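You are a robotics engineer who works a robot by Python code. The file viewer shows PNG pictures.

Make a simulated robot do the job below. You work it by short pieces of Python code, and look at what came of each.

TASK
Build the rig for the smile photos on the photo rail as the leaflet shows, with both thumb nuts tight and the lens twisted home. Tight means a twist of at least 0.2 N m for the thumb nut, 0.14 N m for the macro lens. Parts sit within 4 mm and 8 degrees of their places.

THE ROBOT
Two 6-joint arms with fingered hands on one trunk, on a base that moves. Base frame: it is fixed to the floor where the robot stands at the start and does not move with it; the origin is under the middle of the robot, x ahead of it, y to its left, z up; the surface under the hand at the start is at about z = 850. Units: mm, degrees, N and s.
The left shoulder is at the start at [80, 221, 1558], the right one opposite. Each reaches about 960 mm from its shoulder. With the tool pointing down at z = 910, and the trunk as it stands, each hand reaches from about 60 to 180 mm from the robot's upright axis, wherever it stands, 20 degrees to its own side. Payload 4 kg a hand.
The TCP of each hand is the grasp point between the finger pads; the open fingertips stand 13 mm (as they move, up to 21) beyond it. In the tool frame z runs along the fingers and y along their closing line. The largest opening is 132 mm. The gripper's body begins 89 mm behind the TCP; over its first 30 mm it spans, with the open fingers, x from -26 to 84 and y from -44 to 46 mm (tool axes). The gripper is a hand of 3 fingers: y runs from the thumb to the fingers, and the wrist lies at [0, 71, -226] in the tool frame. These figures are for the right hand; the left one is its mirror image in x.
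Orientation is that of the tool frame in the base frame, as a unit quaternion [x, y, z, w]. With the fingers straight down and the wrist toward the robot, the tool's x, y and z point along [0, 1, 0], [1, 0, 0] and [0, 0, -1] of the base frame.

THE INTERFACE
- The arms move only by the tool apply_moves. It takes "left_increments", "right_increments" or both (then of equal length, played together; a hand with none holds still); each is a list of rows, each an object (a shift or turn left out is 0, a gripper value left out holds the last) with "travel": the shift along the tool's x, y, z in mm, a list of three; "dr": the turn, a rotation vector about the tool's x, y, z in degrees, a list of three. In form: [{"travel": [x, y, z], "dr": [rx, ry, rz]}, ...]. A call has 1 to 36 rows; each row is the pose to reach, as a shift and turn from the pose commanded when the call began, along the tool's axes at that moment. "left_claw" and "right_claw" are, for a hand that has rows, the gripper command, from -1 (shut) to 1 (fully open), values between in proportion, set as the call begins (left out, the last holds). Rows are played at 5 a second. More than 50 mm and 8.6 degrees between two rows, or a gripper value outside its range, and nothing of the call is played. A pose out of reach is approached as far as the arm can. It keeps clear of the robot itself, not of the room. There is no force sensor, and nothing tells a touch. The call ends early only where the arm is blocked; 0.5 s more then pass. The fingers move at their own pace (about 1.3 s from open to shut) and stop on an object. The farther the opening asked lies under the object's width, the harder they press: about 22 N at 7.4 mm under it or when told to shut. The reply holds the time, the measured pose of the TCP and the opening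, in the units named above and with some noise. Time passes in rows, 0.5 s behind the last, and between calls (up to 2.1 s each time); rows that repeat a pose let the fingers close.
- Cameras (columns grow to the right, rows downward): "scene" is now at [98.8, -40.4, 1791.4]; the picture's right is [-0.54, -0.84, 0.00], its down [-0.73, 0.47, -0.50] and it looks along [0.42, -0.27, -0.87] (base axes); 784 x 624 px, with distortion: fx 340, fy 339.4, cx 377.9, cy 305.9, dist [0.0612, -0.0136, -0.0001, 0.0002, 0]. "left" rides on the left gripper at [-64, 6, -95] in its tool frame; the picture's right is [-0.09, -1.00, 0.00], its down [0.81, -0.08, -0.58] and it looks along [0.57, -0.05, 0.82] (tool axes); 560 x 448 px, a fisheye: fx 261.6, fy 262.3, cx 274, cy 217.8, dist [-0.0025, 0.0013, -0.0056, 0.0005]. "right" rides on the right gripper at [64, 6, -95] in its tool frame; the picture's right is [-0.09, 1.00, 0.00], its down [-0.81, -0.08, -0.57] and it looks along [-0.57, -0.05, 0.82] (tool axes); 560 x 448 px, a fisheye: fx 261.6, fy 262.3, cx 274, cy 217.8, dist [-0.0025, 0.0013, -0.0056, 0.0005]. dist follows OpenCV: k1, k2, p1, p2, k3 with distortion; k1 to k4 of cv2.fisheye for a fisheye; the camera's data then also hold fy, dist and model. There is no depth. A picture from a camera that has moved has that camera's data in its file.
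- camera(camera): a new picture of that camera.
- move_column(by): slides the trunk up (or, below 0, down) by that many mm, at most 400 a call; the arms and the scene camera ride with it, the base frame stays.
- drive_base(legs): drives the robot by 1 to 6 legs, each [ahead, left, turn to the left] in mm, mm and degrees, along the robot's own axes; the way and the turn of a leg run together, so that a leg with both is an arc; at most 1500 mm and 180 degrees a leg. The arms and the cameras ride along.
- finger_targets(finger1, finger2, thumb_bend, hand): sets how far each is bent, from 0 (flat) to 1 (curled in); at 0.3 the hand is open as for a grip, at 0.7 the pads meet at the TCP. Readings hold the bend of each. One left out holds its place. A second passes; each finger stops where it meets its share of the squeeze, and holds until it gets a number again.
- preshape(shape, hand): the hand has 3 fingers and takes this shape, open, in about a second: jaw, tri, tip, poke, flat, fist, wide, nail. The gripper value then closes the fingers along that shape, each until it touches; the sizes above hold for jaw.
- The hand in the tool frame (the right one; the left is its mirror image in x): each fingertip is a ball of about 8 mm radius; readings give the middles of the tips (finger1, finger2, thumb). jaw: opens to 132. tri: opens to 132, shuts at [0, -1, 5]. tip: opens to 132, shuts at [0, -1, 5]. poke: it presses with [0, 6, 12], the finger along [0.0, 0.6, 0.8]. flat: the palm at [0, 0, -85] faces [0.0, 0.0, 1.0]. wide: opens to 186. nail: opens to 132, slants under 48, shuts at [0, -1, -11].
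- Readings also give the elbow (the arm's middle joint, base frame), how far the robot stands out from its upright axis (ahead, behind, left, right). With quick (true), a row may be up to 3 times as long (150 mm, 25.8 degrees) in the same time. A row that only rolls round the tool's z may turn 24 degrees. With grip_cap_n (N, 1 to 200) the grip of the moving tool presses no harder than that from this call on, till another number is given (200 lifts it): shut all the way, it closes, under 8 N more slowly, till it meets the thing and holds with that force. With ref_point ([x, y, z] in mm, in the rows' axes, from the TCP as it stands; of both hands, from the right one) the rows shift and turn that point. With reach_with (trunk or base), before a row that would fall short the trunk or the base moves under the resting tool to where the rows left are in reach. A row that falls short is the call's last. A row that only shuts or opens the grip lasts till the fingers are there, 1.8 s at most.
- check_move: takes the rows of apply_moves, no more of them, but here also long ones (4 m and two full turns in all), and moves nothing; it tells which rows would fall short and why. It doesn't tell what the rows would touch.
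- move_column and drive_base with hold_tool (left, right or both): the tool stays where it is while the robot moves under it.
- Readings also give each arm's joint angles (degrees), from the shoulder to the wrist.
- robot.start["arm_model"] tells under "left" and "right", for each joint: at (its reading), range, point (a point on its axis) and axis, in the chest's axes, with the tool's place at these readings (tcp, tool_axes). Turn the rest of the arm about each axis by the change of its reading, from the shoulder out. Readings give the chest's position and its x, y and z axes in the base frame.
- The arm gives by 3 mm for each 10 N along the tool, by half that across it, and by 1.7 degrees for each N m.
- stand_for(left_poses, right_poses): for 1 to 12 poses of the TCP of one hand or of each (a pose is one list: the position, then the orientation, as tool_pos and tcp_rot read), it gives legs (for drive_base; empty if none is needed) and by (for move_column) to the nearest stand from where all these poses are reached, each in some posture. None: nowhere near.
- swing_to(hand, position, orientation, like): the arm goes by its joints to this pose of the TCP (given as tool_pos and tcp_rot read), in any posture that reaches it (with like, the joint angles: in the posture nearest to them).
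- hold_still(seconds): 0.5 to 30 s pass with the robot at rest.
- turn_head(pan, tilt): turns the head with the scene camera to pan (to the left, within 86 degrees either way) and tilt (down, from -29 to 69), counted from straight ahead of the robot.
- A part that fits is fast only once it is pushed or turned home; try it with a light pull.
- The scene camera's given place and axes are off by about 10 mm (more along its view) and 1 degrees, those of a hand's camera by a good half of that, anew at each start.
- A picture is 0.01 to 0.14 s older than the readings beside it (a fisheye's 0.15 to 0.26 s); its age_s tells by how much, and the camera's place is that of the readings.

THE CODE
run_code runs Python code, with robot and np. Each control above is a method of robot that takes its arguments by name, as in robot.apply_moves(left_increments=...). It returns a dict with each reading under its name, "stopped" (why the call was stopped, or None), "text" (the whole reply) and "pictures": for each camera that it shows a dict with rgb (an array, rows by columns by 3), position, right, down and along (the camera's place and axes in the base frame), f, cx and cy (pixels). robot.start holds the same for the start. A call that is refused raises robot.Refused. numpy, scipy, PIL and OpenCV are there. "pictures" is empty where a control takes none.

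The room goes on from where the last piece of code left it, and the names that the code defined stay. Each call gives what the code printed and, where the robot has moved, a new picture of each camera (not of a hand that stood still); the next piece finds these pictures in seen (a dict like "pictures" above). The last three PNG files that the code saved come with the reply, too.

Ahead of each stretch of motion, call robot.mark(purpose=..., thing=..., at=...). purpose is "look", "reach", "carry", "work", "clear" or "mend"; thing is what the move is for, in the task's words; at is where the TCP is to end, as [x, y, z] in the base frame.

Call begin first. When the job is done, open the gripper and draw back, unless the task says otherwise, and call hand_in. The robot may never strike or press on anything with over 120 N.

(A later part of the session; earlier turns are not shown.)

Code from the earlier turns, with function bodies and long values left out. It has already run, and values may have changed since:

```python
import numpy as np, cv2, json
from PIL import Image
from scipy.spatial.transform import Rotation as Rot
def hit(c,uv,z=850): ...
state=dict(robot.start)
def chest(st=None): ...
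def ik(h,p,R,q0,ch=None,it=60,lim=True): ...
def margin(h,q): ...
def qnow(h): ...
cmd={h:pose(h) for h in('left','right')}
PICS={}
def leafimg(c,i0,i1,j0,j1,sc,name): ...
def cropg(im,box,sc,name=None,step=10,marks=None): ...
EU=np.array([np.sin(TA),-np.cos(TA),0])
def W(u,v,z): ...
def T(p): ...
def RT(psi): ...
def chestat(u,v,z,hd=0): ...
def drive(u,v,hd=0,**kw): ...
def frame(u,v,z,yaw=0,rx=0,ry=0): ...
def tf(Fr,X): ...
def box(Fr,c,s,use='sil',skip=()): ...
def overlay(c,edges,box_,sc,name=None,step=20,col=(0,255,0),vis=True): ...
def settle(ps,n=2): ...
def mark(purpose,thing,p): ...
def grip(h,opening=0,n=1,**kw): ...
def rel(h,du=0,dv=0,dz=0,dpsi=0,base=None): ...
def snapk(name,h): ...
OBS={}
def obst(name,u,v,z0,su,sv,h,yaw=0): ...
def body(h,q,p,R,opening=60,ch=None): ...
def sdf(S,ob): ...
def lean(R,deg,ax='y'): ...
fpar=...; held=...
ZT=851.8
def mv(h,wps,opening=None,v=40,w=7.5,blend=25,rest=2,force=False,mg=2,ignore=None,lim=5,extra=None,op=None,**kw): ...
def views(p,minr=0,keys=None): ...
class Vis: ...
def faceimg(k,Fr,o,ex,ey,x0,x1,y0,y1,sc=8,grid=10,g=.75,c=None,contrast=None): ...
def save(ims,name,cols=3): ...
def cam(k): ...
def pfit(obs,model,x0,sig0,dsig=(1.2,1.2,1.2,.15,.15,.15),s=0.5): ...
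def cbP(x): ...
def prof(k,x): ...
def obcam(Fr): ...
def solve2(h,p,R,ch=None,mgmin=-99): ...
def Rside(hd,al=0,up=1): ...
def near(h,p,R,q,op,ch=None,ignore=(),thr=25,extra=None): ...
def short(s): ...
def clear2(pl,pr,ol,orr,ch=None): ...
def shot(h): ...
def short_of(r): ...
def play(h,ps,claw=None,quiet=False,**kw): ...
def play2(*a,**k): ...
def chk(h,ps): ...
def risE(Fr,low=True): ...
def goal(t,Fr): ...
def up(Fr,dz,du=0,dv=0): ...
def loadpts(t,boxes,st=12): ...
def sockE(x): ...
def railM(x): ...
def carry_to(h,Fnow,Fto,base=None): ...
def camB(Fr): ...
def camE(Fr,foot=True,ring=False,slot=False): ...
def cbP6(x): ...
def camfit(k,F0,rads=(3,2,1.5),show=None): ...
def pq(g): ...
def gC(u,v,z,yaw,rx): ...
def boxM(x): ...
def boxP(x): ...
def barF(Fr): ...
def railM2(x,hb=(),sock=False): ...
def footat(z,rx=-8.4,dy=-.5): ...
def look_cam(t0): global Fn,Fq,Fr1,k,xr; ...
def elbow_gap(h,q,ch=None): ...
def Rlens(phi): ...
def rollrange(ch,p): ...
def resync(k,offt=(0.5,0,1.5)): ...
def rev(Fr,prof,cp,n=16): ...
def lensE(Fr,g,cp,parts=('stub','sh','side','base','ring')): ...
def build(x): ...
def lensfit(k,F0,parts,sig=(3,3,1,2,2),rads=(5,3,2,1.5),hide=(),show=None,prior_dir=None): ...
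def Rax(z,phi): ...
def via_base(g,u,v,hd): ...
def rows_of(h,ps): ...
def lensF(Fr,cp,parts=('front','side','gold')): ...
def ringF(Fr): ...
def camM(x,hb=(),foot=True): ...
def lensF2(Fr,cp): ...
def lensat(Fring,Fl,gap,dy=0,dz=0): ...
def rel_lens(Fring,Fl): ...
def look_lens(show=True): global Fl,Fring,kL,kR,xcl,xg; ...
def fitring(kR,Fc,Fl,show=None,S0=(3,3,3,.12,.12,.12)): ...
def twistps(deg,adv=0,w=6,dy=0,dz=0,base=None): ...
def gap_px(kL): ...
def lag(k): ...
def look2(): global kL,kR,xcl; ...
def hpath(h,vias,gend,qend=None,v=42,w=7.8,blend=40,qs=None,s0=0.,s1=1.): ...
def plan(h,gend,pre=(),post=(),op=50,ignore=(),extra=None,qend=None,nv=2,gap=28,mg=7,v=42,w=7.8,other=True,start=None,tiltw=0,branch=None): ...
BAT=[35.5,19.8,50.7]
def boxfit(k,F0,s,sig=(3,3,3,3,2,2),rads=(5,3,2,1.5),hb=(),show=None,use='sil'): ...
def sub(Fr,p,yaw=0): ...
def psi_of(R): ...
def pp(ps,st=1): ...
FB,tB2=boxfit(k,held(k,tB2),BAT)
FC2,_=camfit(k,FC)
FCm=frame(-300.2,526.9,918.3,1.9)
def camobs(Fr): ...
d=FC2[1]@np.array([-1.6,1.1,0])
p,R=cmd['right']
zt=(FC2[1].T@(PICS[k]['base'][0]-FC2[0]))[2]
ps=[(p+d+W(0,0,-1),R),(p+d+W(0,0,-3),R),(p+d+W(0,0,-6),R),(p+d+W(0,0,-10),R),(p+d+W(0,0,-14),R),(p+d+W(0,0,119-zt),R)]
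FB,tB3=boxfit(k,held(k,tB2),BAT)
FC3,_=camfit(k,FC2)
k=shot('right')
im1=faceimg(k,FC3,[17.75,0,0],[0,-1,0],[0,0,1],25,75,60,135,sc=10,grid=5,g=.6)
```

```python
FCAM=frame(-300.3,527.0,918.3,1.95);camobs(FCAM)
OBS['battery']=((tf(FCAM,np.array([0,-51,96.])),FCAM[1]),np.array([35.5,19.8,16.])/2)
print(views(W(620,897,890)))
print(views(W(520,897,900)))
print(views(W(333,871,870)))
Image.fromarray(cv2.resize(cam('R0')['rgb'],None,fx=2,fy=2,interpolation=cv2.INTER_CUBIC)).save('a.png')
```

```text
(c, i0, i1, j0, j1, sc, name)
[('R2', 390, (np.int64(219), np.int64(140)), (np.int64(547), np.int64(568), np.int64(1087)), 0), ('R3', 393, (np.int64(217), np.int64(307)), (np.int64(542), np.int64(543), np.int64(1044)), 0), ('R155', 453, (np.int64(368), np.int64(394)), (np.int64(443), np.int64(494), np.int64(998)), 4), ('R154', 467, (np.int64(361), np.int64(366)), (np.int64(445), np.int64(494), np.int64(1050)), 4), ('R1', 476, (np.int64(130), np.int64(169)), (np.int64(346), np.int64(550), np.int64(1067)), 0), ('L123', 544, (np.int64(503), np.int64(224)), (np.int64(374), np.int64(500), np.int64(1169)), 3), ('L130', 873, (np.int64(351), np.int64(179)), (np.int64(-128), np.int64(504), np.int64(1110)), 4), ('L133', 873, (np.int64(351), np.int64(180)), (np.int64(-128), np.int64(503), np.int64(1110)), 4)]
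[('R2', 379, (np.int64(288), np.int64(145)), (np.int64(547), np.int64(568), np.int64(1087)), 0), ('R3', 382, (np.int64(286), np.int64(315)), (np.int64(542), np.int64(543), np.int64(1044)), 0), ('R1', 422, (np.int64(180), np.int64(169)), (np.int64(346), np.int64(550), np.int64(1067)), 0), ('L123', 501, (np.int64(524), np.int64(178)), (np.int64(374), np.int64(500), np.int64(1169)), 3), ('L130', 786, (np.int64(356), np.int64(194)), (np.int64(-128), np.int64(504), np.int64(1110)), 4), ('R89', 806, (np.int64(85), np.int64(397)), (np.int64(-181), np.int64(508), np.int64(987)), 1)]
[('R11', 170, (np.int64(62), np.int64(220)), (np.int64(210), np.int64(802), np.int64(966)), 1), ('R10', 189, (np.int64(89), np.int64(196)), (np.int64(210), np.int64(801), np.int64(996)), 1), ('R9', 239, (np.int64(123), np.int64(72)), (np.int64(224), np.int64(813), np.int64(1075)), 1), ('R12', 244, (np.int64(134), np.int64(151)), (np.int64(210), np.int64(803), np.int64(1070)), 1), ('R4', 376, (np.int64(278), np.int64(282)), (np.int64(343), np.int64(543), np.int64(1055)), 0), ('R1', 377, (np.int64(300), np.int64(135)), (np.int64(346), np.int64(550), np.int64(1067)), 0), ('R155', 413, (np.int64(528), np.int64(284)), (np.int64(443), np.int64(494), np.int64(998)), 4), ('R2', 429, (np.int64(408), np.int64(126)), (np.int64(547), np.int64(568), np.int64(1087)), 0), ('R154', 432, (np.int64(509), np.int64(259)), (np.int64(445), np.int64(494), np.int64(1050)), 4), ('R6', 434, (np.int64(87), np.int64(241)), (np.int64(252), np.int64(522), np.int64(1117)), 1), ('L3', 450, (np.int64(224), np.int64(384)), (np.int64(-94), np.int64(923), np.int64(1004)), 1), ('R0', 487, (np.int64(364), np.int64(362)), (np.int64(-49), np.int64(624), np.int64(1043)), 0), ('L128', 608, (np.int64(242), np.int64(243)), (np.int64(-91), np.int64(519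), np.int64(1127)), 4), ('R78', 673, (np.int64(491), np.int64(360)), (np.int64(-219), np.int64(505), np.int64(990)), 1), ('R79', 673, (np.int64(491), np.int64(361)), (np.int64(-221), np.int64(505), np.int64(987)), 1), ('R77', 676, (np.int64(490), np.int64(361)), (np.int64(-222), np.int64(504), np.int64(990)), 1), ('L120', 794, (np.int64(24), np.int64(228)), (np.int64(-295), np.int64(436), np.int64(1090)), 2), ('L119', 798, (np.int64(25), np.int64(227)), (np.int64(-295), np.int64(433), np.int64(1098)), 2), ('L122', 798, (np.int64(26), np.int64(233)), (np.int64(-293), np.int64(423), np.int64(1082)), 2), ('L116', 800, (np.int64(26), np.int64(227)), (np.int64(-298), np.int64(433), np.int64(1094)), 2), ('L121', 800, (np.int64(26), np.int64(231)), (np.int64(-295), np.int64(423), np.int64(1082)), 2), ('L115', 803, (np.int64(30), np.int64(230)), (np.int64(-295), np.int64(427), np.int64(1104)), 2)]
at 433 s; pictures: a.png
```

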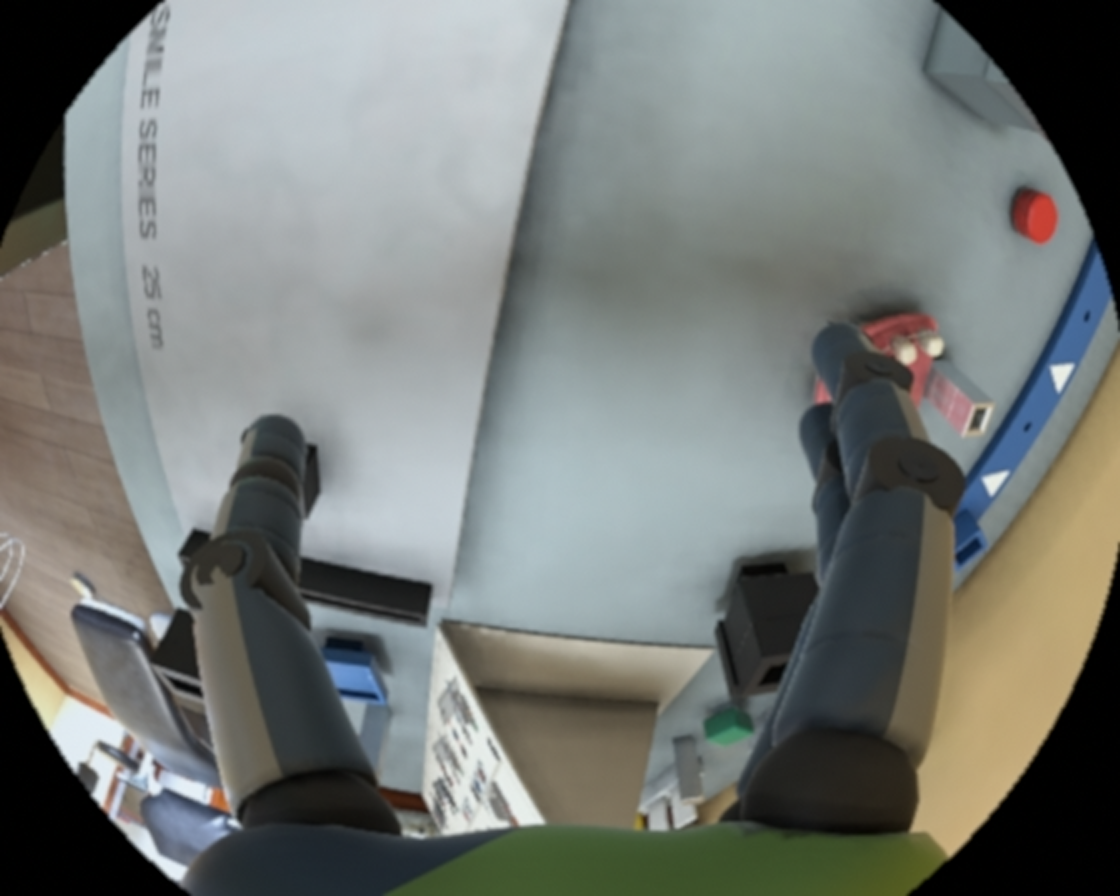

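```python
leafimg(cam('R1'),0,2.1,0.95,3.05,6,'a.png')
leafimg(cam('R2'),2,4.1,0.95,3.05,6,'b.png')
save([cv2.resize(cam(k)['rgb'],None,fx=1.2,fy=1.2) for k in('R9','R10','R11','R12')],'c.png',2)
```

```text
at 433 s; pictures: a.png, b.png, c.png
```

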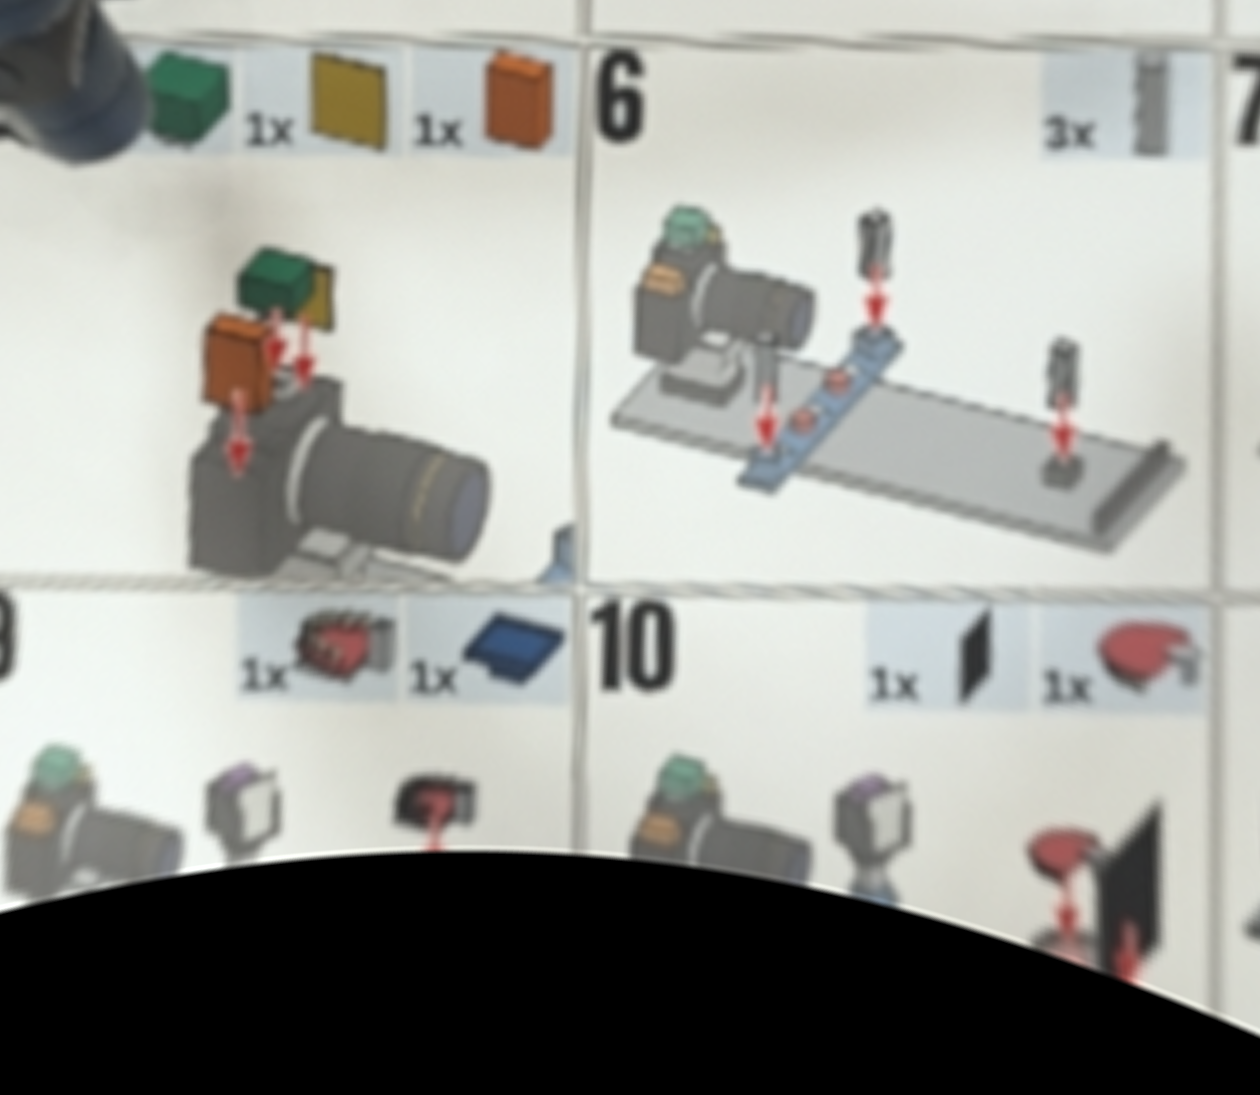

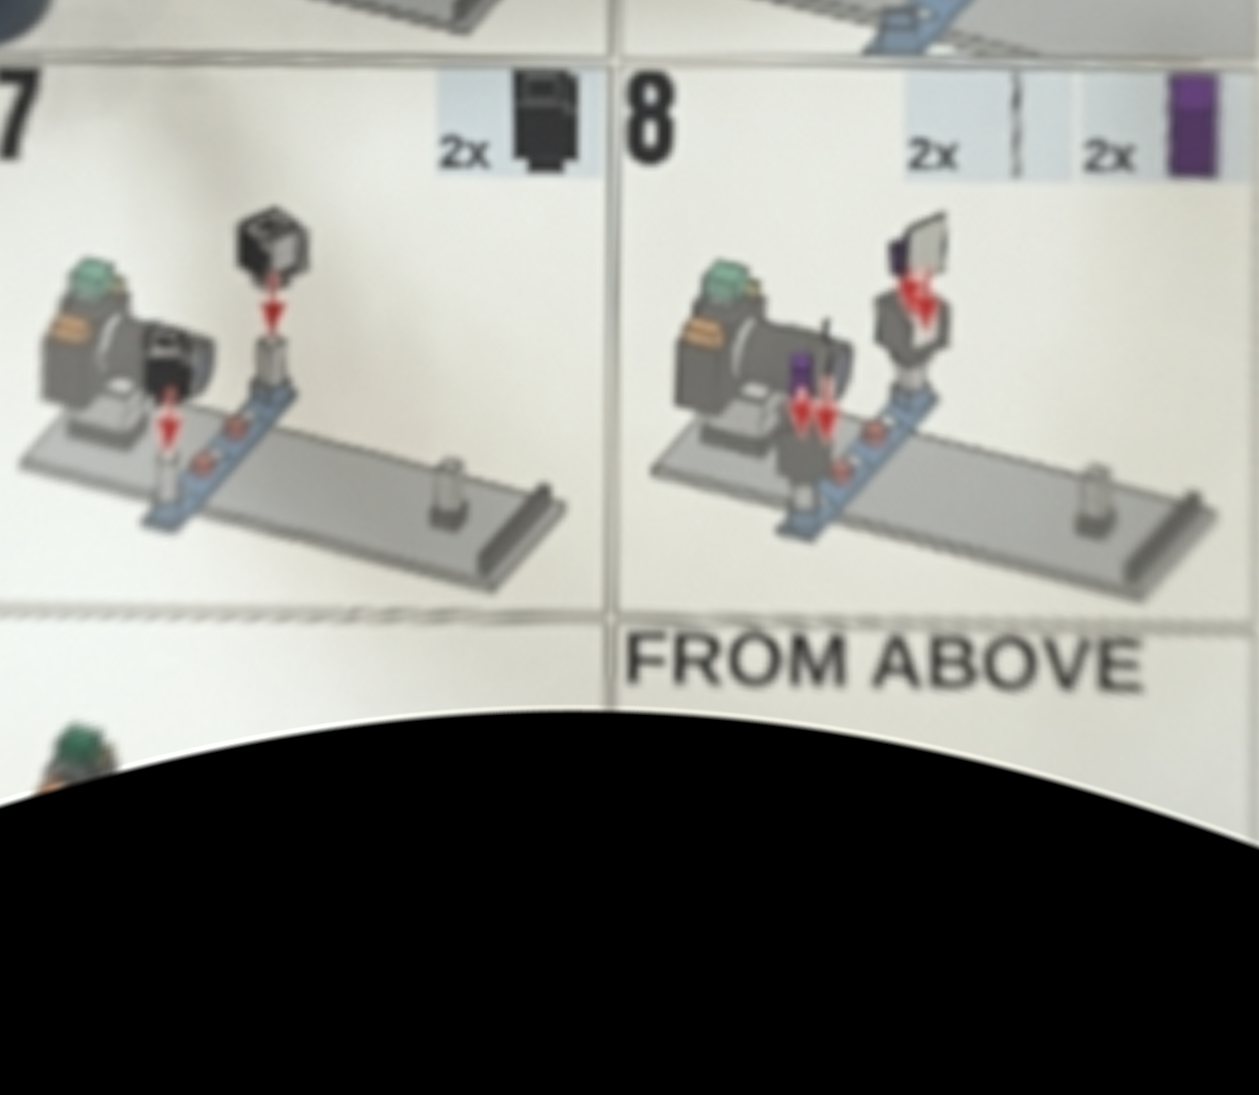

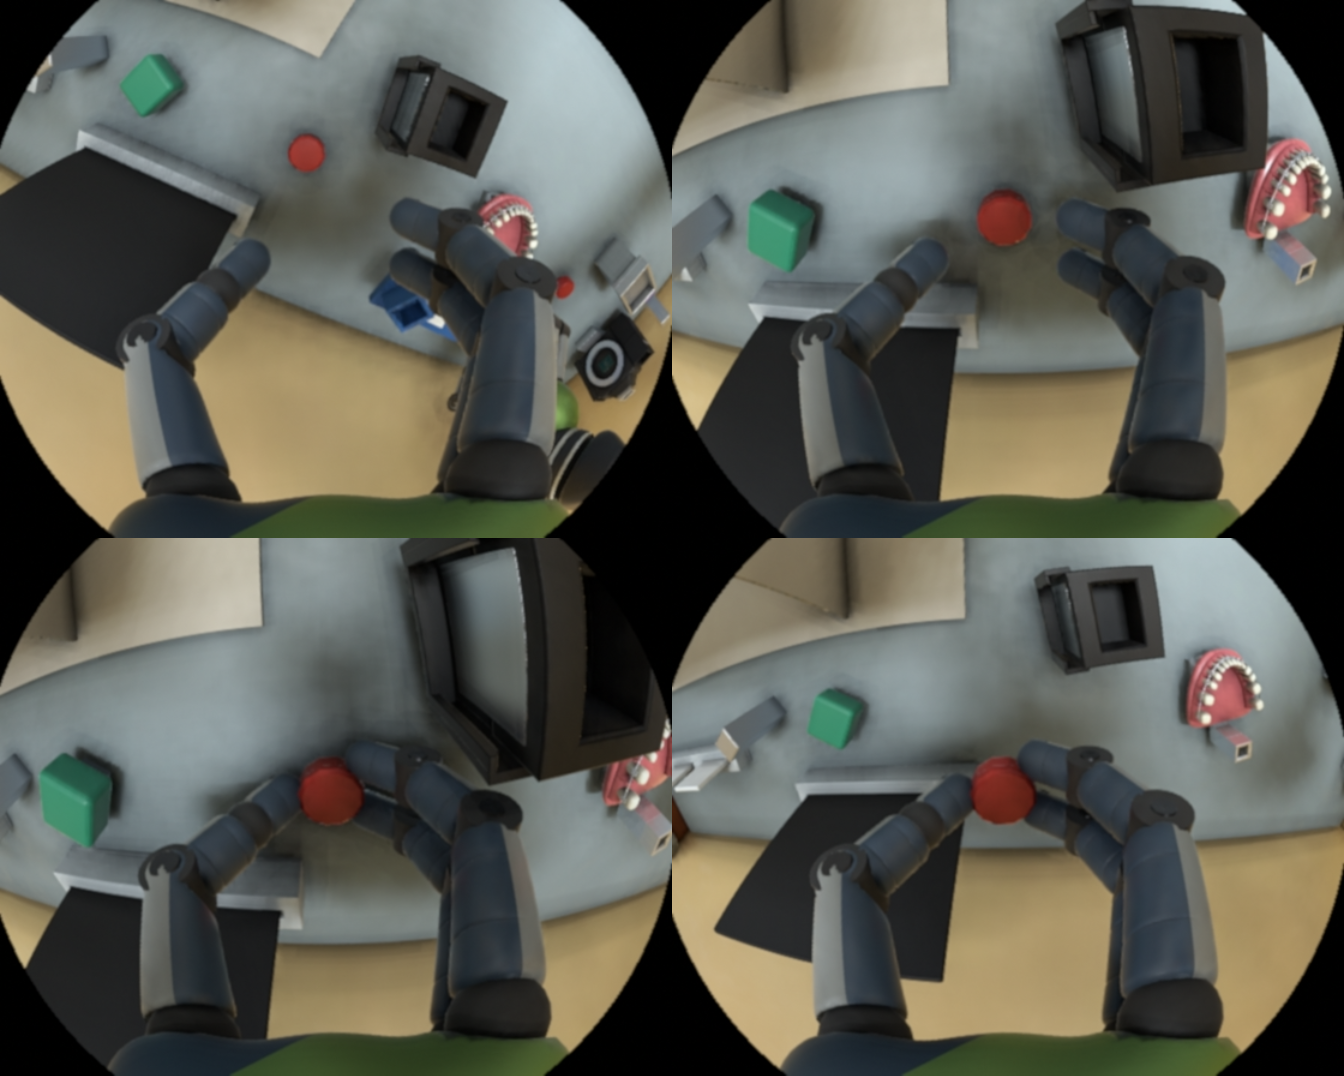

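```python
obst('rack',552,897,ZT,200,26,22); obst('diffs',520,897,ZT,130,4,92)
for bu,bv in((300,255),(350,255),(400,255),(400,230),(450,255)):
  for z in(1440,1480,1520):
    ch=chestat(bu,bv,z,0)
    for ps_,tl in((0,0),(0,6),(0,10),(0,14),(180,0),(180,-8),(180,-12)):
        R=Rot.from_rotvec(EU*np.radians(tl)).as_matrix()@RT(ps_);p=W(620,897,895)
        s=[q for q in solve2('right',p,R,ch) if margin('right',q)>3 and q[5]<0]
        if s:
            print(bu,bv,z,ps_,tl,short(s),round(margin('right',s[0])),near('right',p,R,s[0],24,ch,ignore=('rack','table'),thr=30))
print(views(W(560,897,900),keys=['R9','R12','R10','R11','L3','R0']))
save([cropg(cam('R0')['rgb'],(300,380,370,430),9),cropg(cam('R12')['rgb'],(0,140,80,230),7)],'a.png')
```

```text
300 255 1440 180 0 [[11, 19, 81, 8, -61, 167]] 5 {'leaflet/arm': -31, 'counter/fin': 22, 'diffs/fin': 21}
300 255 1440 180 -8 [[11, 24, 75, 6, -67, 169]] 3 {'leaflet/arm': -36, 'counter/fin': 24, 'diffs/fin': 22}
300 255 1480 0 6 [[9, 45, 32, -5, -110, -10]] 5 {'wallB/arm': 19, 'leaflet/arm': 4, 'counter/fin': 23, 'diffs/fin': 21}
300 255 1480 0 10 [[9, 39, 43, -5, -112, -10]] 3 {'leaflet/arm': -13, 'counter/fin': 24, 'diffs/fin': 22}
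300 255 1480 0 14 [[10, 35, 51, -5, -111, -10]] 4 {'leaflet/arm': -17, 'counter/fin': 24, 'diffs/fin': 22}
300 255 1480 180 0 [[11, 19, 75, 9, -54, 166]] 6 {'leaflet/arm': -32, 'counter/fin': 22, 'diffs/fin': 21}
300 255 1480 180 -8 [[11, 24, 68, 6, -61, 168]] 4 {'leaflet/arm': -31, 'counter/fin': 24, 'diffs/fin': 22}
300 255 1480 180 -12 [[10, 27, 63, 5, -63, 168]] 4 {'leaflet/arm': -23, 'counter/fin': 24, 'diffs/fin': 22}
300 255 1520 0 10 [[9, 45, 25, -5, -100, -9]] 15 {'leaflet/arm': 18, 'counter/fin': 24, 'diffs/fin': 22}
300 255 1520 0 14 [[10, 38, 39, -4, -102, -10]] 13 {'leaflet/arm': 4, 'counter/fin': 24, 'diffs/fin': 22}
300 255 1520 180 0 [[11, 19, 67, 10, -47, 165]] 7 {'leaflet/arm': -30, 'counter/fin': 22, 'diffs/fin': 21}
300 255 1520 180 -8 [[11, 25, 59, 7, -53, 167]] 5 {'leaflet/arm': -22, 'counter/fin': 24, 'diffs/fin': 22}
300 255 1520 180 -12 [[10, 28, 54, 6, -56, 168]] 4 {'leaflet/arm': -12, 'counter/fin': 24, 'diffs/fin': 22}
350 255 1520 0 10 [[5, 42, 31, -2, -103, -5]] 12 {'leaflet/arm': 11, 'counter/fin': 24, 'diffs/fin': 22}
350 255 1520 0 14 [[5, 36, 42, -2, -104, -5]] 11 {'leaflet/arm': 1, 'counter/fin': 24, 'diffs/fin': 22}
400 255 1520 0 10 [[0, 41, 33, 0, -104, 0]] 11 {'leaflet/arm': 9, 'counter/fin': 24, 'diffs/fin': 22}
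400 255 1520 0 14 [[0, 35, 43, 0, -104, 0]] 11 {'leaflet/arm': 0, 'counter/fin': 24, 'diffs/fin': 22}
400 230 1480 0 10 [[0, 45, 32, 0, -107, 0]] 8 {'leaflet/arm': -1, 'counter/fin': 24, 'diffs/fin': 22}
400 230 1480 0 14 [[0, 39, 43, 0, -108, 0]] 7 {'leaflet/arm': -9, 'counter/fin': 24, 'diffs/fin': 22}
400 230 1520 0 14 [[0, 44, 26, 0, -97, 0]] 18 {'leaflet/arm': 16, 'counter/fin': 24, 'diffs/fin': 22}
450 255 1520 0 10 [[-5, 42, 31, 3, -103, 5]] 12 {'leaflet/arm': 11, 'counter/fin': 24, 'diffs/fin': 22}
450 255 1520 0 14 [[-5, 36, 42, 2, -104, 5]] 11 {'leaflet/arm': 1, 'counter/fin': 24, 'diffs/fin': 22}
[]
at 433 s; pictures: a.png
```

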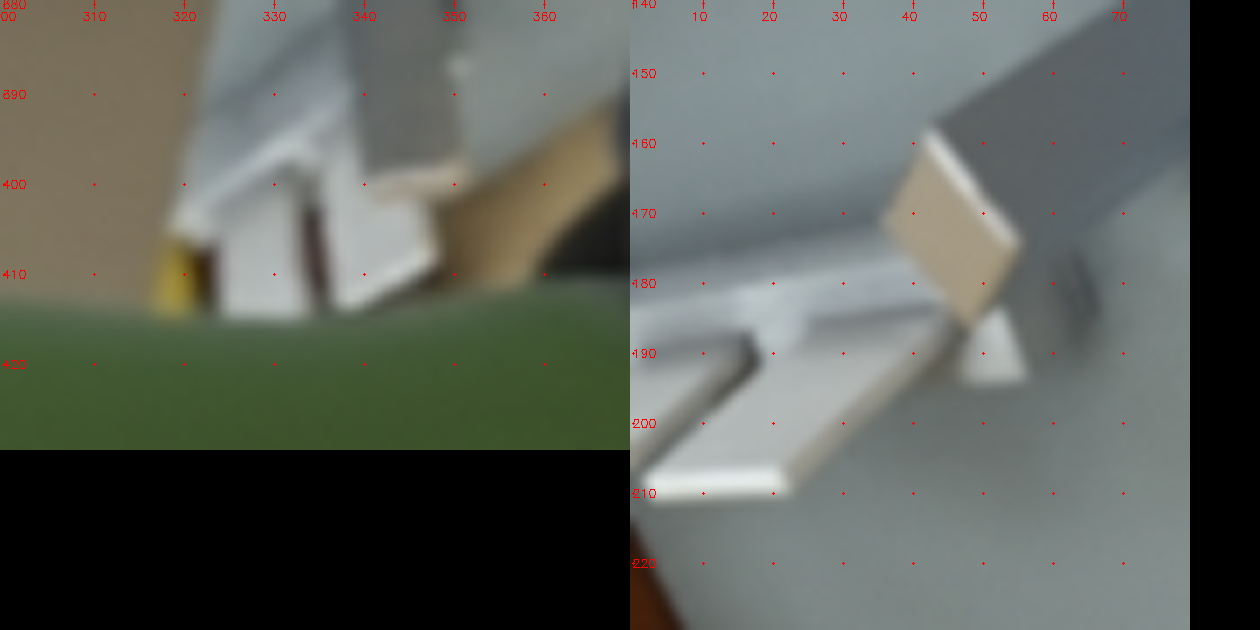

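```python
def best_for(p,Rs,stands,h='right',op=24,ign=('rack','table','counter','diffs'),q0=None):
    out=[]
    for st in stands:
        ch=chestat(*st)
        for nm,R in Rs:
            q,e=ik(h,p,R,np.array(q0,float),ch,it=60)
            if e>.5:continue
            m=margin(h,q);n=near(h,p,R,q,op,ch,ignore=ign,thr=60);c=min(n.values()) if n else 60
            out.append((min(c,m*3,(q[3]-14)*3),st,nm,short([q]),round(m),n))
    return sorted(out,key=lambda a:-a[0])
Rs=[((a,b),Rot.from_rotvec(EU*np.radians(a)).as_matrix()@lean(RT(0),b)) for a in(2,4,6,8,10,12) for b in(-15,0,15)]
stands=[(u,v,z,0) for u in(220,260,300,340,380) for v in(235,255) for z in(1480,1495,1510,1525,1540)]
o=best_for(W(620,897,895),Rs,stands,q0=[9,45,0,30,-5,-100,-9])
for x in o[:14]:print(x)
```

```text
(23, (260, 255, 1525, 0), (12, 0), [[13, 46, 22, -6, -96, -12]], 19, {'wallB/arm': 43, 'leaflet/arm': 23})
(22, (340, 255, 1540, 0), (12, 0), [[6, 42, 26, -3, -97, -5]], 18, {'wallB/arm': 45, 'leaflet/arm': 22})
(21, (300, 255, 1510, 0), (8, 0), [[9, 47, 22, -5, -101, -9]], 14, {'wallB/arm': 28, 'leaflet/arm': 21, 'wallB/fin': 60})
(np.float64(20.80085136227459), (300, 255, 1525, 0), (10, 0), [[9, 46, 21, -5, -97, -9]], 18, {'wallB/arm': 36, 'leaflet/arm': 25})
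(np.float64(20.150546669642637), (220, 255, 1510, 0), (12, 0), [[17, 48, 21, -8, -96, -16]], 19, {'wallB/arm': 41, 'leaflet/arm': 22})
(np.float64(19.9155487608721), (340, 255, 1540, 0), (12, -15), [[0, 44, 21, -11, -94, 9]], 19, {'wallB/arm': 43, 'leaflet/arm': 23})
(19, (300, 255, 1495, 0), (6, 0), [[9, 48, 23, -5, -105, -9]], 10, {'wallB/arm': 19, 'leaflet/arm': 19, 'wallB/fin': 58})
(19, (300, 255, 1525, 0), (10, -15), [[4, 45, 21, -13, -97, 5]], 18, {'wallB/arm': 37, 'leaflet/arm': 19})
(19, (380, 255, 1525, 0), (10, -15), [[-4, 45, 21, -9, -99, 12]], 16, {'wallB/arm': 34, 'leaflet/arm': 19})
(19, (380, 255, 1540, 0), (12, 0), [[2, 41, 29, -1, -98, -2]], 17, {'wallB/arm': 46, 'leaflet/arm': 19})
(18, (220, 255, 1495, 0), (10, 0), [[17, 49, 22, -8, -100, -16]], 15, {'wallB/arm': 33, 'leaflet/arm': 18})
(18, (220, 255, 1510, 0), (10, -15), [[11, 47, 20, -17, -96, -2]], 18, {'wallB/arm': 35, 'leaflet/arm': 18})
(18, (260, 235, 1495, 0), (12, 0), [[13, 49, 21, -6, -98, -12]], 17, {'wallB/arm': 43, 'leaflet/arm': 18})
(18, (260, 255, 1510, 0), (10, 0), [[13, 46, 24, -7, -100, -13]], 15, {'wallB/arm': 34, 'leaflet/arm': 18})
at 433 s; pictures: none, as the robot has not moved
```

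```python
SK=[k for k in PICS if k[0]=='S'];print(SK)
save([cam(k)['rgb'] for k in SK[:4]],'a.png',2)
print(views(W(450,450,500))[:12])
```

```text
['S0', 'S1', 'S2', 'S3', 'S4', 'S5', 'S6', 'S7', 'S8', 'S9', 'S10', 'S117', 'S124']
[('R155', 500, (np.int64(254), np.int64(43)), (np.int64(443), np.int64(494), np.int64(998)), 4), ('L126', 529, (np.int64(230), np.int64(25)), (np.int64(515), np.int64(533), np.int64(1019)), 3), ('L127', 529, (np.int64(230), np.int64(25)), (np.int64(515), np.int64(534), np.int64(1019)), 3), ('R154', 551, (np.int64(255), np.int64(44)), (np.int64(445), np.int64(494), np.int64(1050)), 4), ('R135', 669, (np.int64(54), np.int64(249)), (np.int64(-61), np.int64(480), np.int64(932)), 4), ('R137', 669, (np.int64(54), np.int64(249)), (np.int64(-61), np.int64(480), np.int64(931)), 4), ('R125', 672, (np.int64(191), np.int64(118)), (np.int64(554), np.int64(266), np.int64(1139)), 3), ('L123', 675, (np.int64(257), np.int64(89)), (np.int64(374), np.int64(500), np.int64(1169)), 3), ('R118', 677, (np.int64(362), np.int64(148)), (np.int64(243), np.int64(536), np.int64(1139)), 2), ('R129', 678, (np.int64(363), np.int64(150)), (np.int64(240), np.int64(541), np.int64(1139)), 4), ('R103', 686, (np.int64(358), np.int64(179)), (np.int64(262), np.int64(615), np.int64(1139)), 1), ('R138', 692, (np.int64(72), np.int64(273)), (np.int64(-97), np.int64(482), np.int64(925)), 4)]
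at 433 s; pictures: a.png
```

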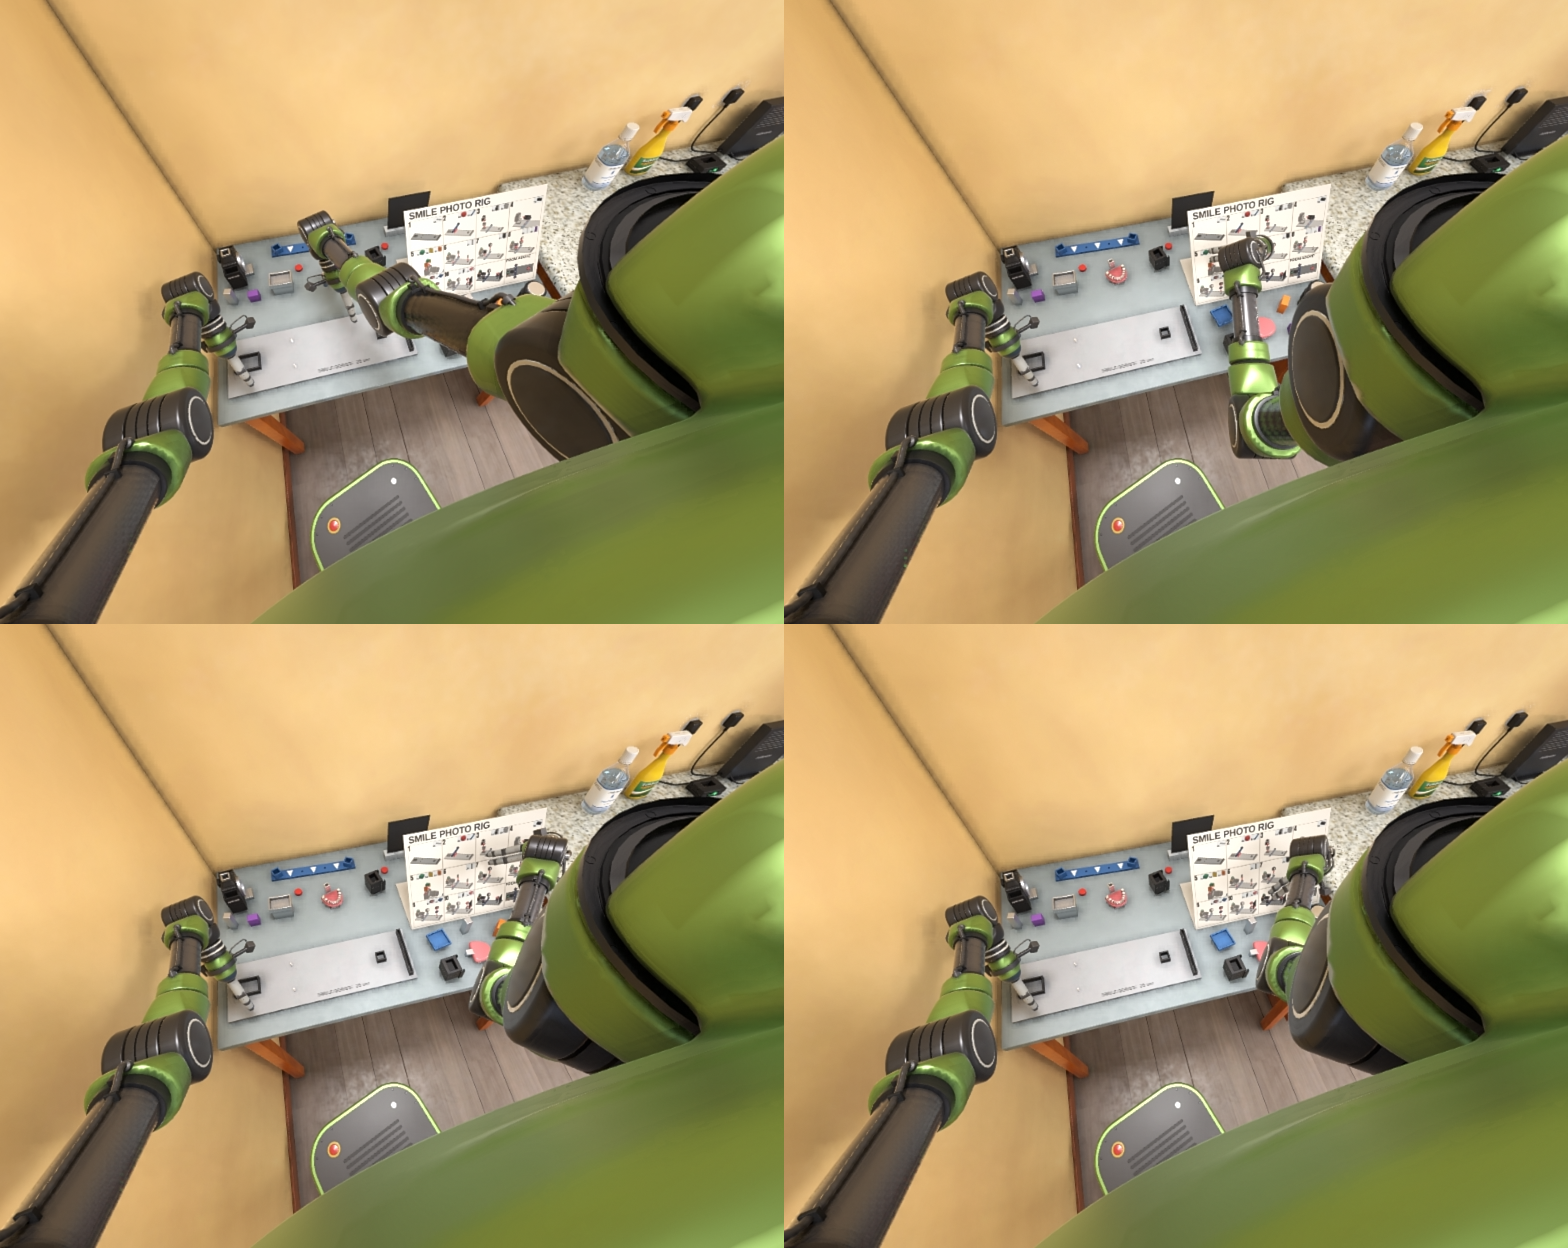

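```python
snapk('S160','scene');c=cam('S160')
cropg(c['rgb'],(270,420,620,624),3.5,'a.png',step=20)
for px_,z in(((507,462),0),((510,474),0),((315,560),300),((455,560),300),((315,560),200),((455,560),200)):print(px_,z,T(hit(c,px_,z)).round(0))
c0=cam('S2')
for px_ in((395,458),(312,540),(330,495),(440,510)):print([T(hit(c0,px_,z)).round(0) for z in(200,300)])
print(T(np.zeros(3)))
```

```text
(507, 462) 0 [613. 483.   0.]
(510, 474) 0 [613. 434.   0.]
(315, 560) 300 [-212.  193.  300.]
(455, 560) 300 [260. 166. 300.]
(315, 560) 200 [-229.  186.  200.]
(455, 560) 200 [275. 158. 200.]
[array([101., 263., 200.]), array([ 96., 254., 300.])]
[array([-277.,   64.,  200.]), array([-258.,   67.,  300.])]
[array([-189.,  192.,  200.]), array([-175.,  188.,  300.])]
[array([227.,  45., 200.]), array([214.,  50., 300.])]
[0. 0. 0.]
at 433 s; pictures: a.png
```

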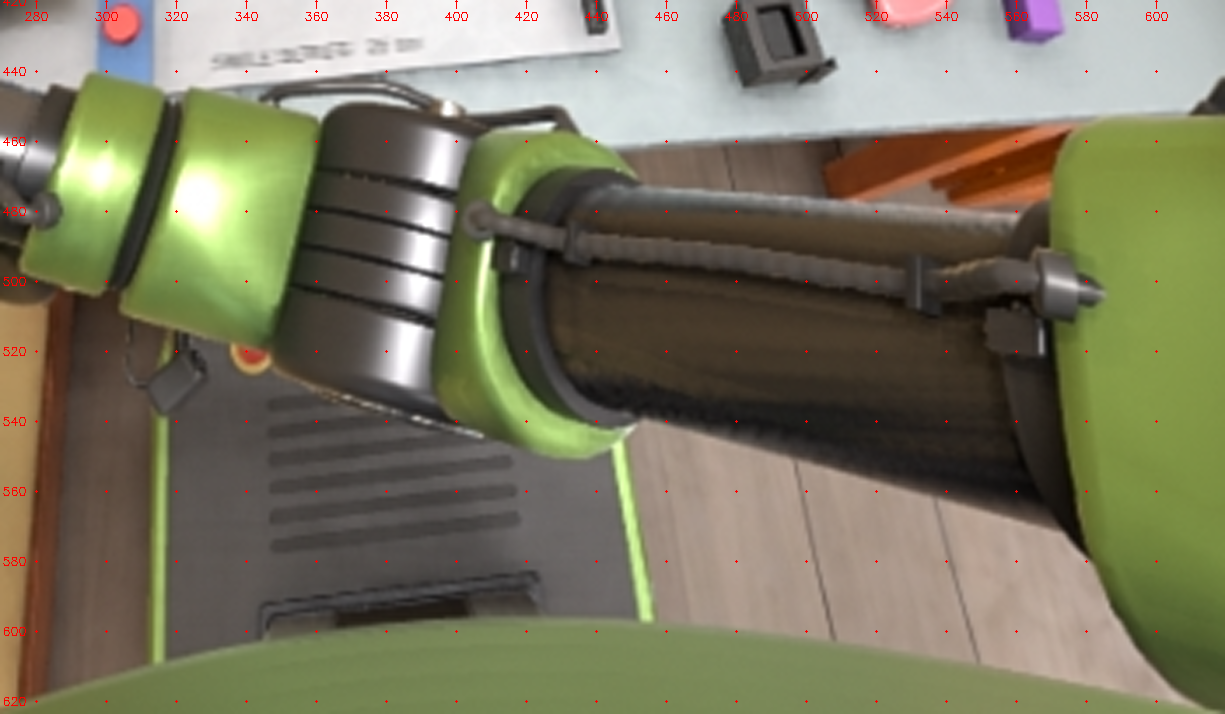

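```python
mv('right',[rel('right',0,0,14),rel('right',4,0,45)],v=22,rest=0)
mark('reach','yellow memory card',W(620,897,895))
drive(285,255,0)
k=shot('right');resync(k);k=shot('left');resync(k)
print(state['chest position'],T(chest()[0]),state['stands out'])
```

```text
right t 434.2 T [-290.15  479.49 1080.4 ] d [ 0.7   2.43 -3.65] w 25.5 mg 19.0
ok [154.3, -350.8, -18.9] [282.81 258.63   0.  ]
left t 436.7 pos [ 325.7 -423.3 1068.5] d_cmd [-2.02  5.25 -1.41] rot_err [-0.01 -0.06 -0.18] w 65.5 stopped None q [  -0.1  -39.3    0.   113.5   65.7  -84.2 -104.8]
right t 436.7 pos [ 551.5 -168.4 1082.1] d_cmd [-1.22  1.1  -1.95] rot_err [ 0.13 -0.09 -0.15] w 25.5 stopped None q [ -71.9   29.2    0.    83.1  -37.3  -95.8 -118.5]
R160
L161
[153.7, -350.0, 1520.3] [ 282.25  257.8  1520.3 ] [384.0, 290.0, 352.0, 315.0]
at 437 s; pictures: scene, right, left
```

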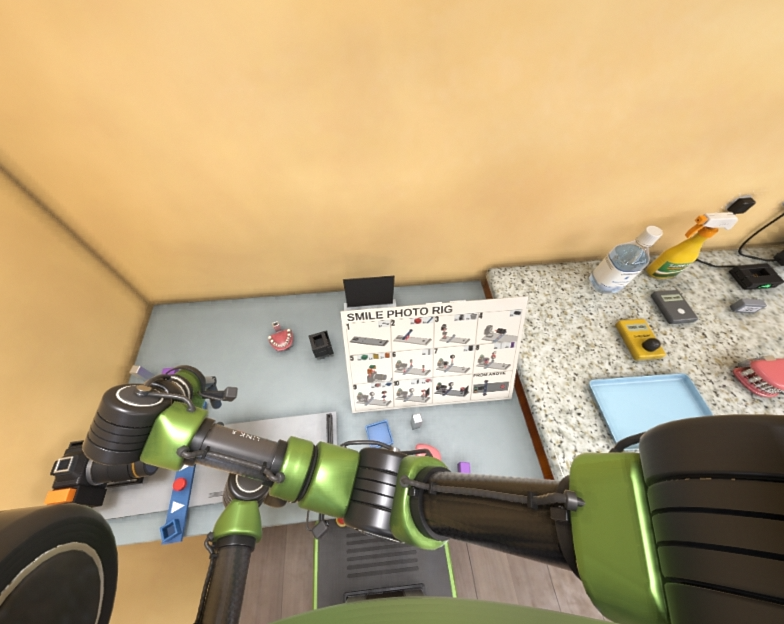

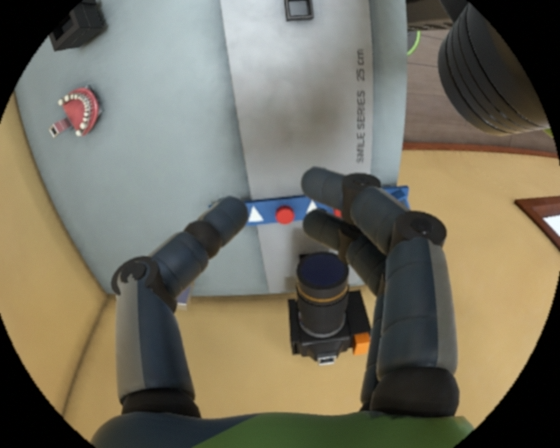

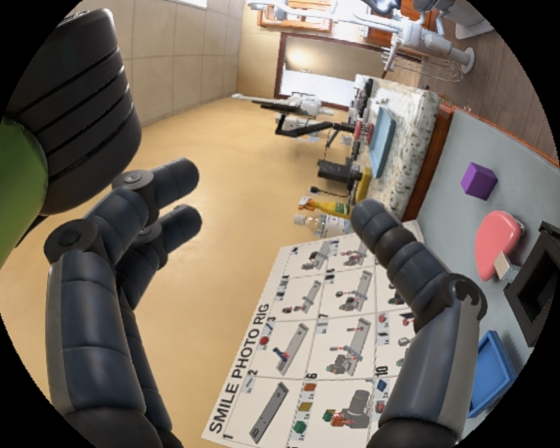

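```python
snapk('S162','scene');c=cam('S162')
Fr,hs=OBS['leaflet'];print([T(tf(Fr,hs*np.array([a,0,b]))).round(0) for a in(-1,1) for b in(-1,1)])
overlay(c,box(Fr,[0,0,0],hs*2,'all'),(320,260,560,430),5,'a.png',vis=False)
RY=Rot.from_rotvec(EU*np.radians(11)).as_matrix()@RT(0)
for z in(1040,1000,960,920,890):
    p=W(615,897,z);s=solve2('right',p,RY);s=[q for q in s if q[5]<0];print(z,short(s),s and round(margin('right',s[0])),s and near('right',p,RY,s[0],30,thr=60))
```

```text
[array([234., 620., 855.]), array([ 230.,  770., 1120.]), array([658., 631., 855.]), array([ 654.,  781., 1120.])]
1040 [] [] []
1000 [] [] []
960 [] [] []
920 [[11, 41, 37, -5, -107, -11]] 8 {'wallB/arm': 39, 'leaflet/arm': 23, 'diffs/hand': 57, 'table/fin': 51, 'counter/fin': 30, 'rack/fin': 30, 'diffs/fin': 20}
890 [[11, 48, 18, -5, -95, -10]] 16 {'wallB/arm': 39, 'leaflet/arm': 24, 'counter/arm': 59, 'diffs/arm': 46, 'counter/hand': 47, 'diffs/hand': 28, 'table/fin': 21, 'counter/fin': 28, 'rack/fin': 3, 'diffs/fin': 20}
at 437 s; pictures: a.png
```

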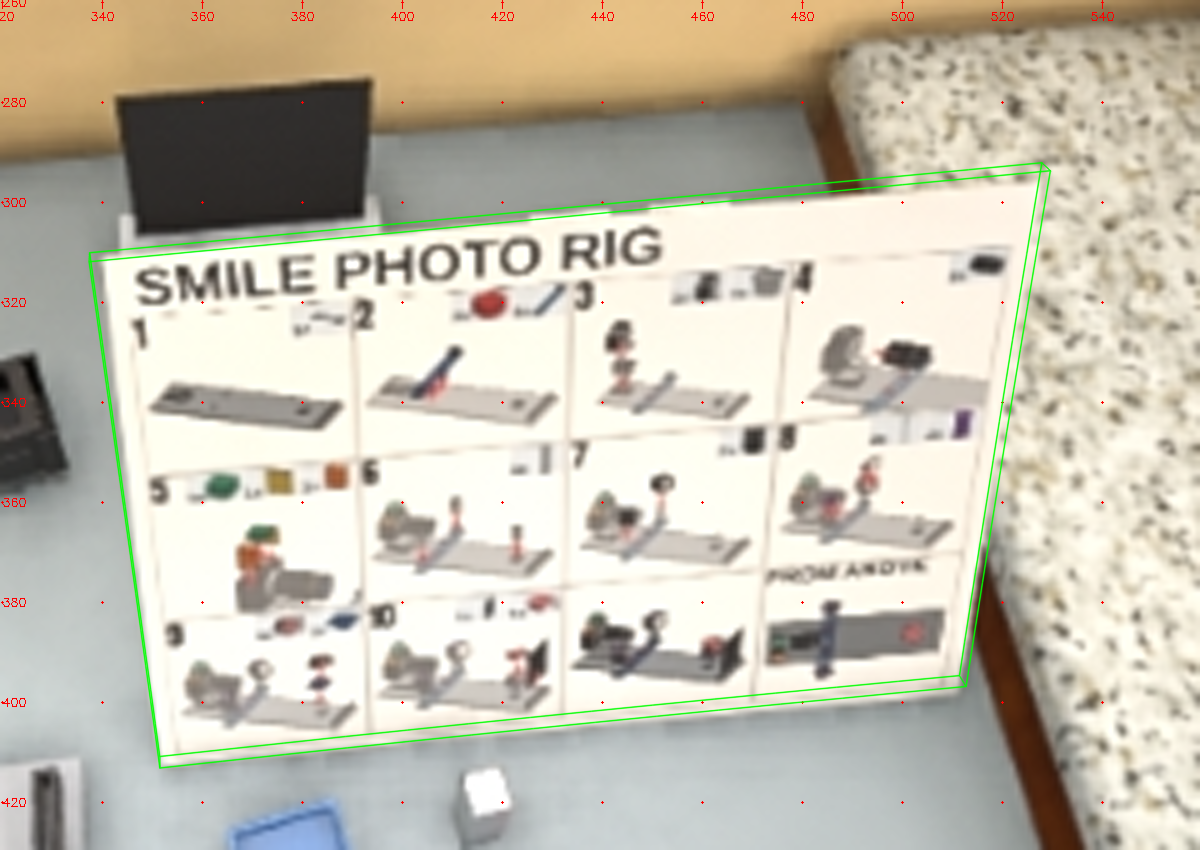

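```python
def Rt(tl,ps_=0):return Rot.from_rotvec(EU*np.radians(tl)).as_matrix()@RT(ps_)
for z in(1180,1140,1100,1050,1000,970,940,920,900):
    row=[]
    for tl in(8,11,15,20,25,30,40,50,60):
        p=W(615,897,z);q,e=ik('right',p,Rt(tl),np.array([11,41,0,37,-5,-107,-11.]),None,it=60)
        if e<.5:
            n=near('right',p,Rt(tl),q,30,thr=80,ignore=('rack','diffs','counter','table'));row.append((tl,round(margin('right',q)),min([v for k_,v in n.items() if 'leaf' in k_]+[80]),min([v for k_,v in n.items() if 'wall' in k_]+[80])))
    print(z,row)
```

```text
1180 [(60, 5, 51, 80)]
1140 [(60, 12, 26, 80)]
1100 [(50, 6, 14, 80), (60, 18, -4, 80)]
1050 [(40, 3, 3, 80), (50, 14, -20, 80), (60, 26, -44, 80)]
1000 [(30, 2, 4, 79), (40, 11, -17, 80), (50, 22, -35, 80), (60, 34, -39, 80)]
970 [(20, 1, 29, 71), (25, 4, 17, 76), (30, 7, 6, 79), (40, 16, -22, 80), (50, 27, -38, 80), (60, 39, -45, 80)]
940 [(8, 4, 39, 27), (11, 4, 30, 39), (15, 4, 24, 55), (20, 6, 18, 71), (25, 9, 15, 76), (30, 12, 7, 79), (40, 21, -22, 80), (50, 32, -45, 80), (60, 44, -41, 80)]
920 [(8, 11, 36, 27), (11, 8, 23, 39), (15, 8, 15, 55), (20, 10, 5, 71), (25, 12, 1, 76), (30, 16, -8, 79), (40, 24, -21, 80), (50, 35, -48, 80), (60, 48, -47, 80)]
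900 [(11, 15, 19, 39), (15, 13, 7, 55), (20, 14, -7, 71), (25, 16, -12, 76), (30, 19, -23, 79), (40, 28, -33, 80), (50, 39, -51, 80), (60, 51, -42, 80)]
at 437 s; pictures: none, as the robot has not moved
```

```python
for ps_ in(20,40,60,90):
  print('psi',ps_)
  for z in(1140,1100,1050,1000,970,940):
    row=[]
    for tl in(0,5,10,15,20,30,40,50):
        p=W(615,897,z);q,e=ik('right',p,Rt(tl,ps_),np.array([11,41,0,37,-5,-107,-11.-ps_]),None,it=60)
        if e<.5:
            n=near('right',p,Rt(tl,ps_),q,30,thr=80,ignore=('rack','diffs','counter','table'));row.append((tl,round(margin('right',q)),min([v for k_,v in n.items() if 'leaf' in k_]+[80]),min([v for k_,v in n.items() if 'wall' in k_]+[80])))
    print(z,row)
```

```text
psi 20
1140 [(50, 4, 36, 80)]
1100 [(40, 0, 27, 80), (50, 11, 15, 80)]
1050 [(40, 8, 3, 80), (50, 18, -20, 80)]
1000 [(30, 6, 4, 78), (40, 15, -18, 80), (50, 26, -36, 80)]
970 [(0, 3, 72, 1), (5, 0, 52, 20), (10, 0, 41, 40), (15, 2, 37, 60), (20, 4, 29, 70), (30, 11, 5, 78), (40, 20, -23, 80), (50, 31, -38, 80)]
940 [(5, 7, 43, 21), (10, 6, 27, 40), (15, 7, 22, 60), (20, 9, 15, 70), (30, 16, 5, 78), (40, 25, -24, 80), (50, 36, -45, 80)]
psi 40
1140 [(40, 3, 50, 80), (50, 13, 39, 80)]
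1100 [(40, 8, 22, 80), (50, 19, 4, 80)]
1050 [(30, 7, 13, 80), (40, 15, 3, 80), (50, 26, -20, 80)]
1000 [(5, 0, 53, 32), (10, 1, 47, 51), (15, 4, 38, 70), (20, 6, 26, 75), (30, 14, 4, 80), (40, 23, -19, 80), (50, 34, -41, 80)]
970 [(0, 5, 54, 14), (5, 5, 42, 33), (10, 6, 35, 52), (15, 8, 34, 70), (20, 11, 28, 75), (30, 18, 1, 80), (40, 27, -26, 80), (50, 38, -39, 80)]
940 [(0, 13, 51, 14), (5, 10, 29, 34), (10, 11, 20, 53), (15, 13, 14, 70), (20, 15, 11, 75), (30, 22, 3, 80), (40, 32, -30, 80), (50, 43, -47, 80)]
psi 60
1140 [(30, 6, 63, 80), (40, 14, 43, 80), (50, 24, 23, 80)]
1100 [(15, 1, 55, 80), (20, 4, 46, 80), (30, 10, 26, 80), (40, 19, 6, 80), (50, 29, -13, 80)]
1050 [(0, 0, 50, 30), (5, 2, 40, 49), (10, 4, 30, 68), (15, 7, 20, 80), (20, 10, 12, 80), (30, 17, 1, 80), (40, 26, -6, 80), (50, 36, -20, 80)]
1000 [(0, 7, 44, 32), (5, 8, 38, 50), (10, 10, 33, 70), (15, 13, 30, 80), (20, 16, 26, 80), (30, 23, 4, 80), (40, 33, -22, 80), (50, 43, -44, 80)]
970 [(0, 11, 40, 33), (5, 12, 33, 52), (10, 14, 32, 71), (15, 17, 28, 80), (20, 20, 24, 80), (30, 27, -5, 80), (40, 37, -30, 80), (50, 47, -40, 80)]
940 [(0, 17, 27, 33), (5, 17, 18, 53), (10, 19, 12, 72), (15, 21, 9, 80), (20, 24, 2, 80), (30, 32, -9, 80), (40, 41, -43, 80), (50, 52, -49, 80)]
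psi 90
1140 [(0, 6, 80, 61), (5, 8, 80, 80), (10, 11, 80, 80), (15, 14, 80, 80), (20, 17, 74, 80), (30, 25, 54, 80), (40, 34, 34, 80), (50, 34, 13, 80)]
1100 [(0, 10, 76, 62), (5, 12, 67, 80), (10, 15, 57, 80), (15, 18, 47, 80), (20, 22, 36, 80), (30, 29, 16, 80), (40, 39, -5, 80), (50, 38, -22, 80)]
1050 [(0, 16, 39, 64), (5, 18, 28, 80), (10, 21, 18, 80), (15, 24, 8, 80), (20, 27, -1, 80), (30, 36, -6, 80), (40, 45, -10, 80), (50, 45, -20, 80)]
1000 [(0, 22, 32, 66), (5, 24, 27, 80), (10, 27, 23, 80), (15, 30, 21, 80), (20, 34, 19, 80), (30, 42, -3, 80), (40, 51, -31, 80), (50, 53, -41, 80)]
970 [(0, 26, 30, 67), (5, 28, 26, 80), (10, 31, 25, 80), (15, 34, 20, 80), (20, 37, 12, 80), (30, 46, -17, 80), (40, 55, -39, 80), (50, 58, -42, 80)]
940 [(0, 30, 12, 68), (5, 32, 7, 80), (10, 35, 2, 80), (15, 38, -3, 80), (20, 41, -8, 80), (30, 50, -42, 80), (40, 59, -44, 80), (50, 64, -45, 80)]
at 437 s; pictures: none, as the robot has not moved
```

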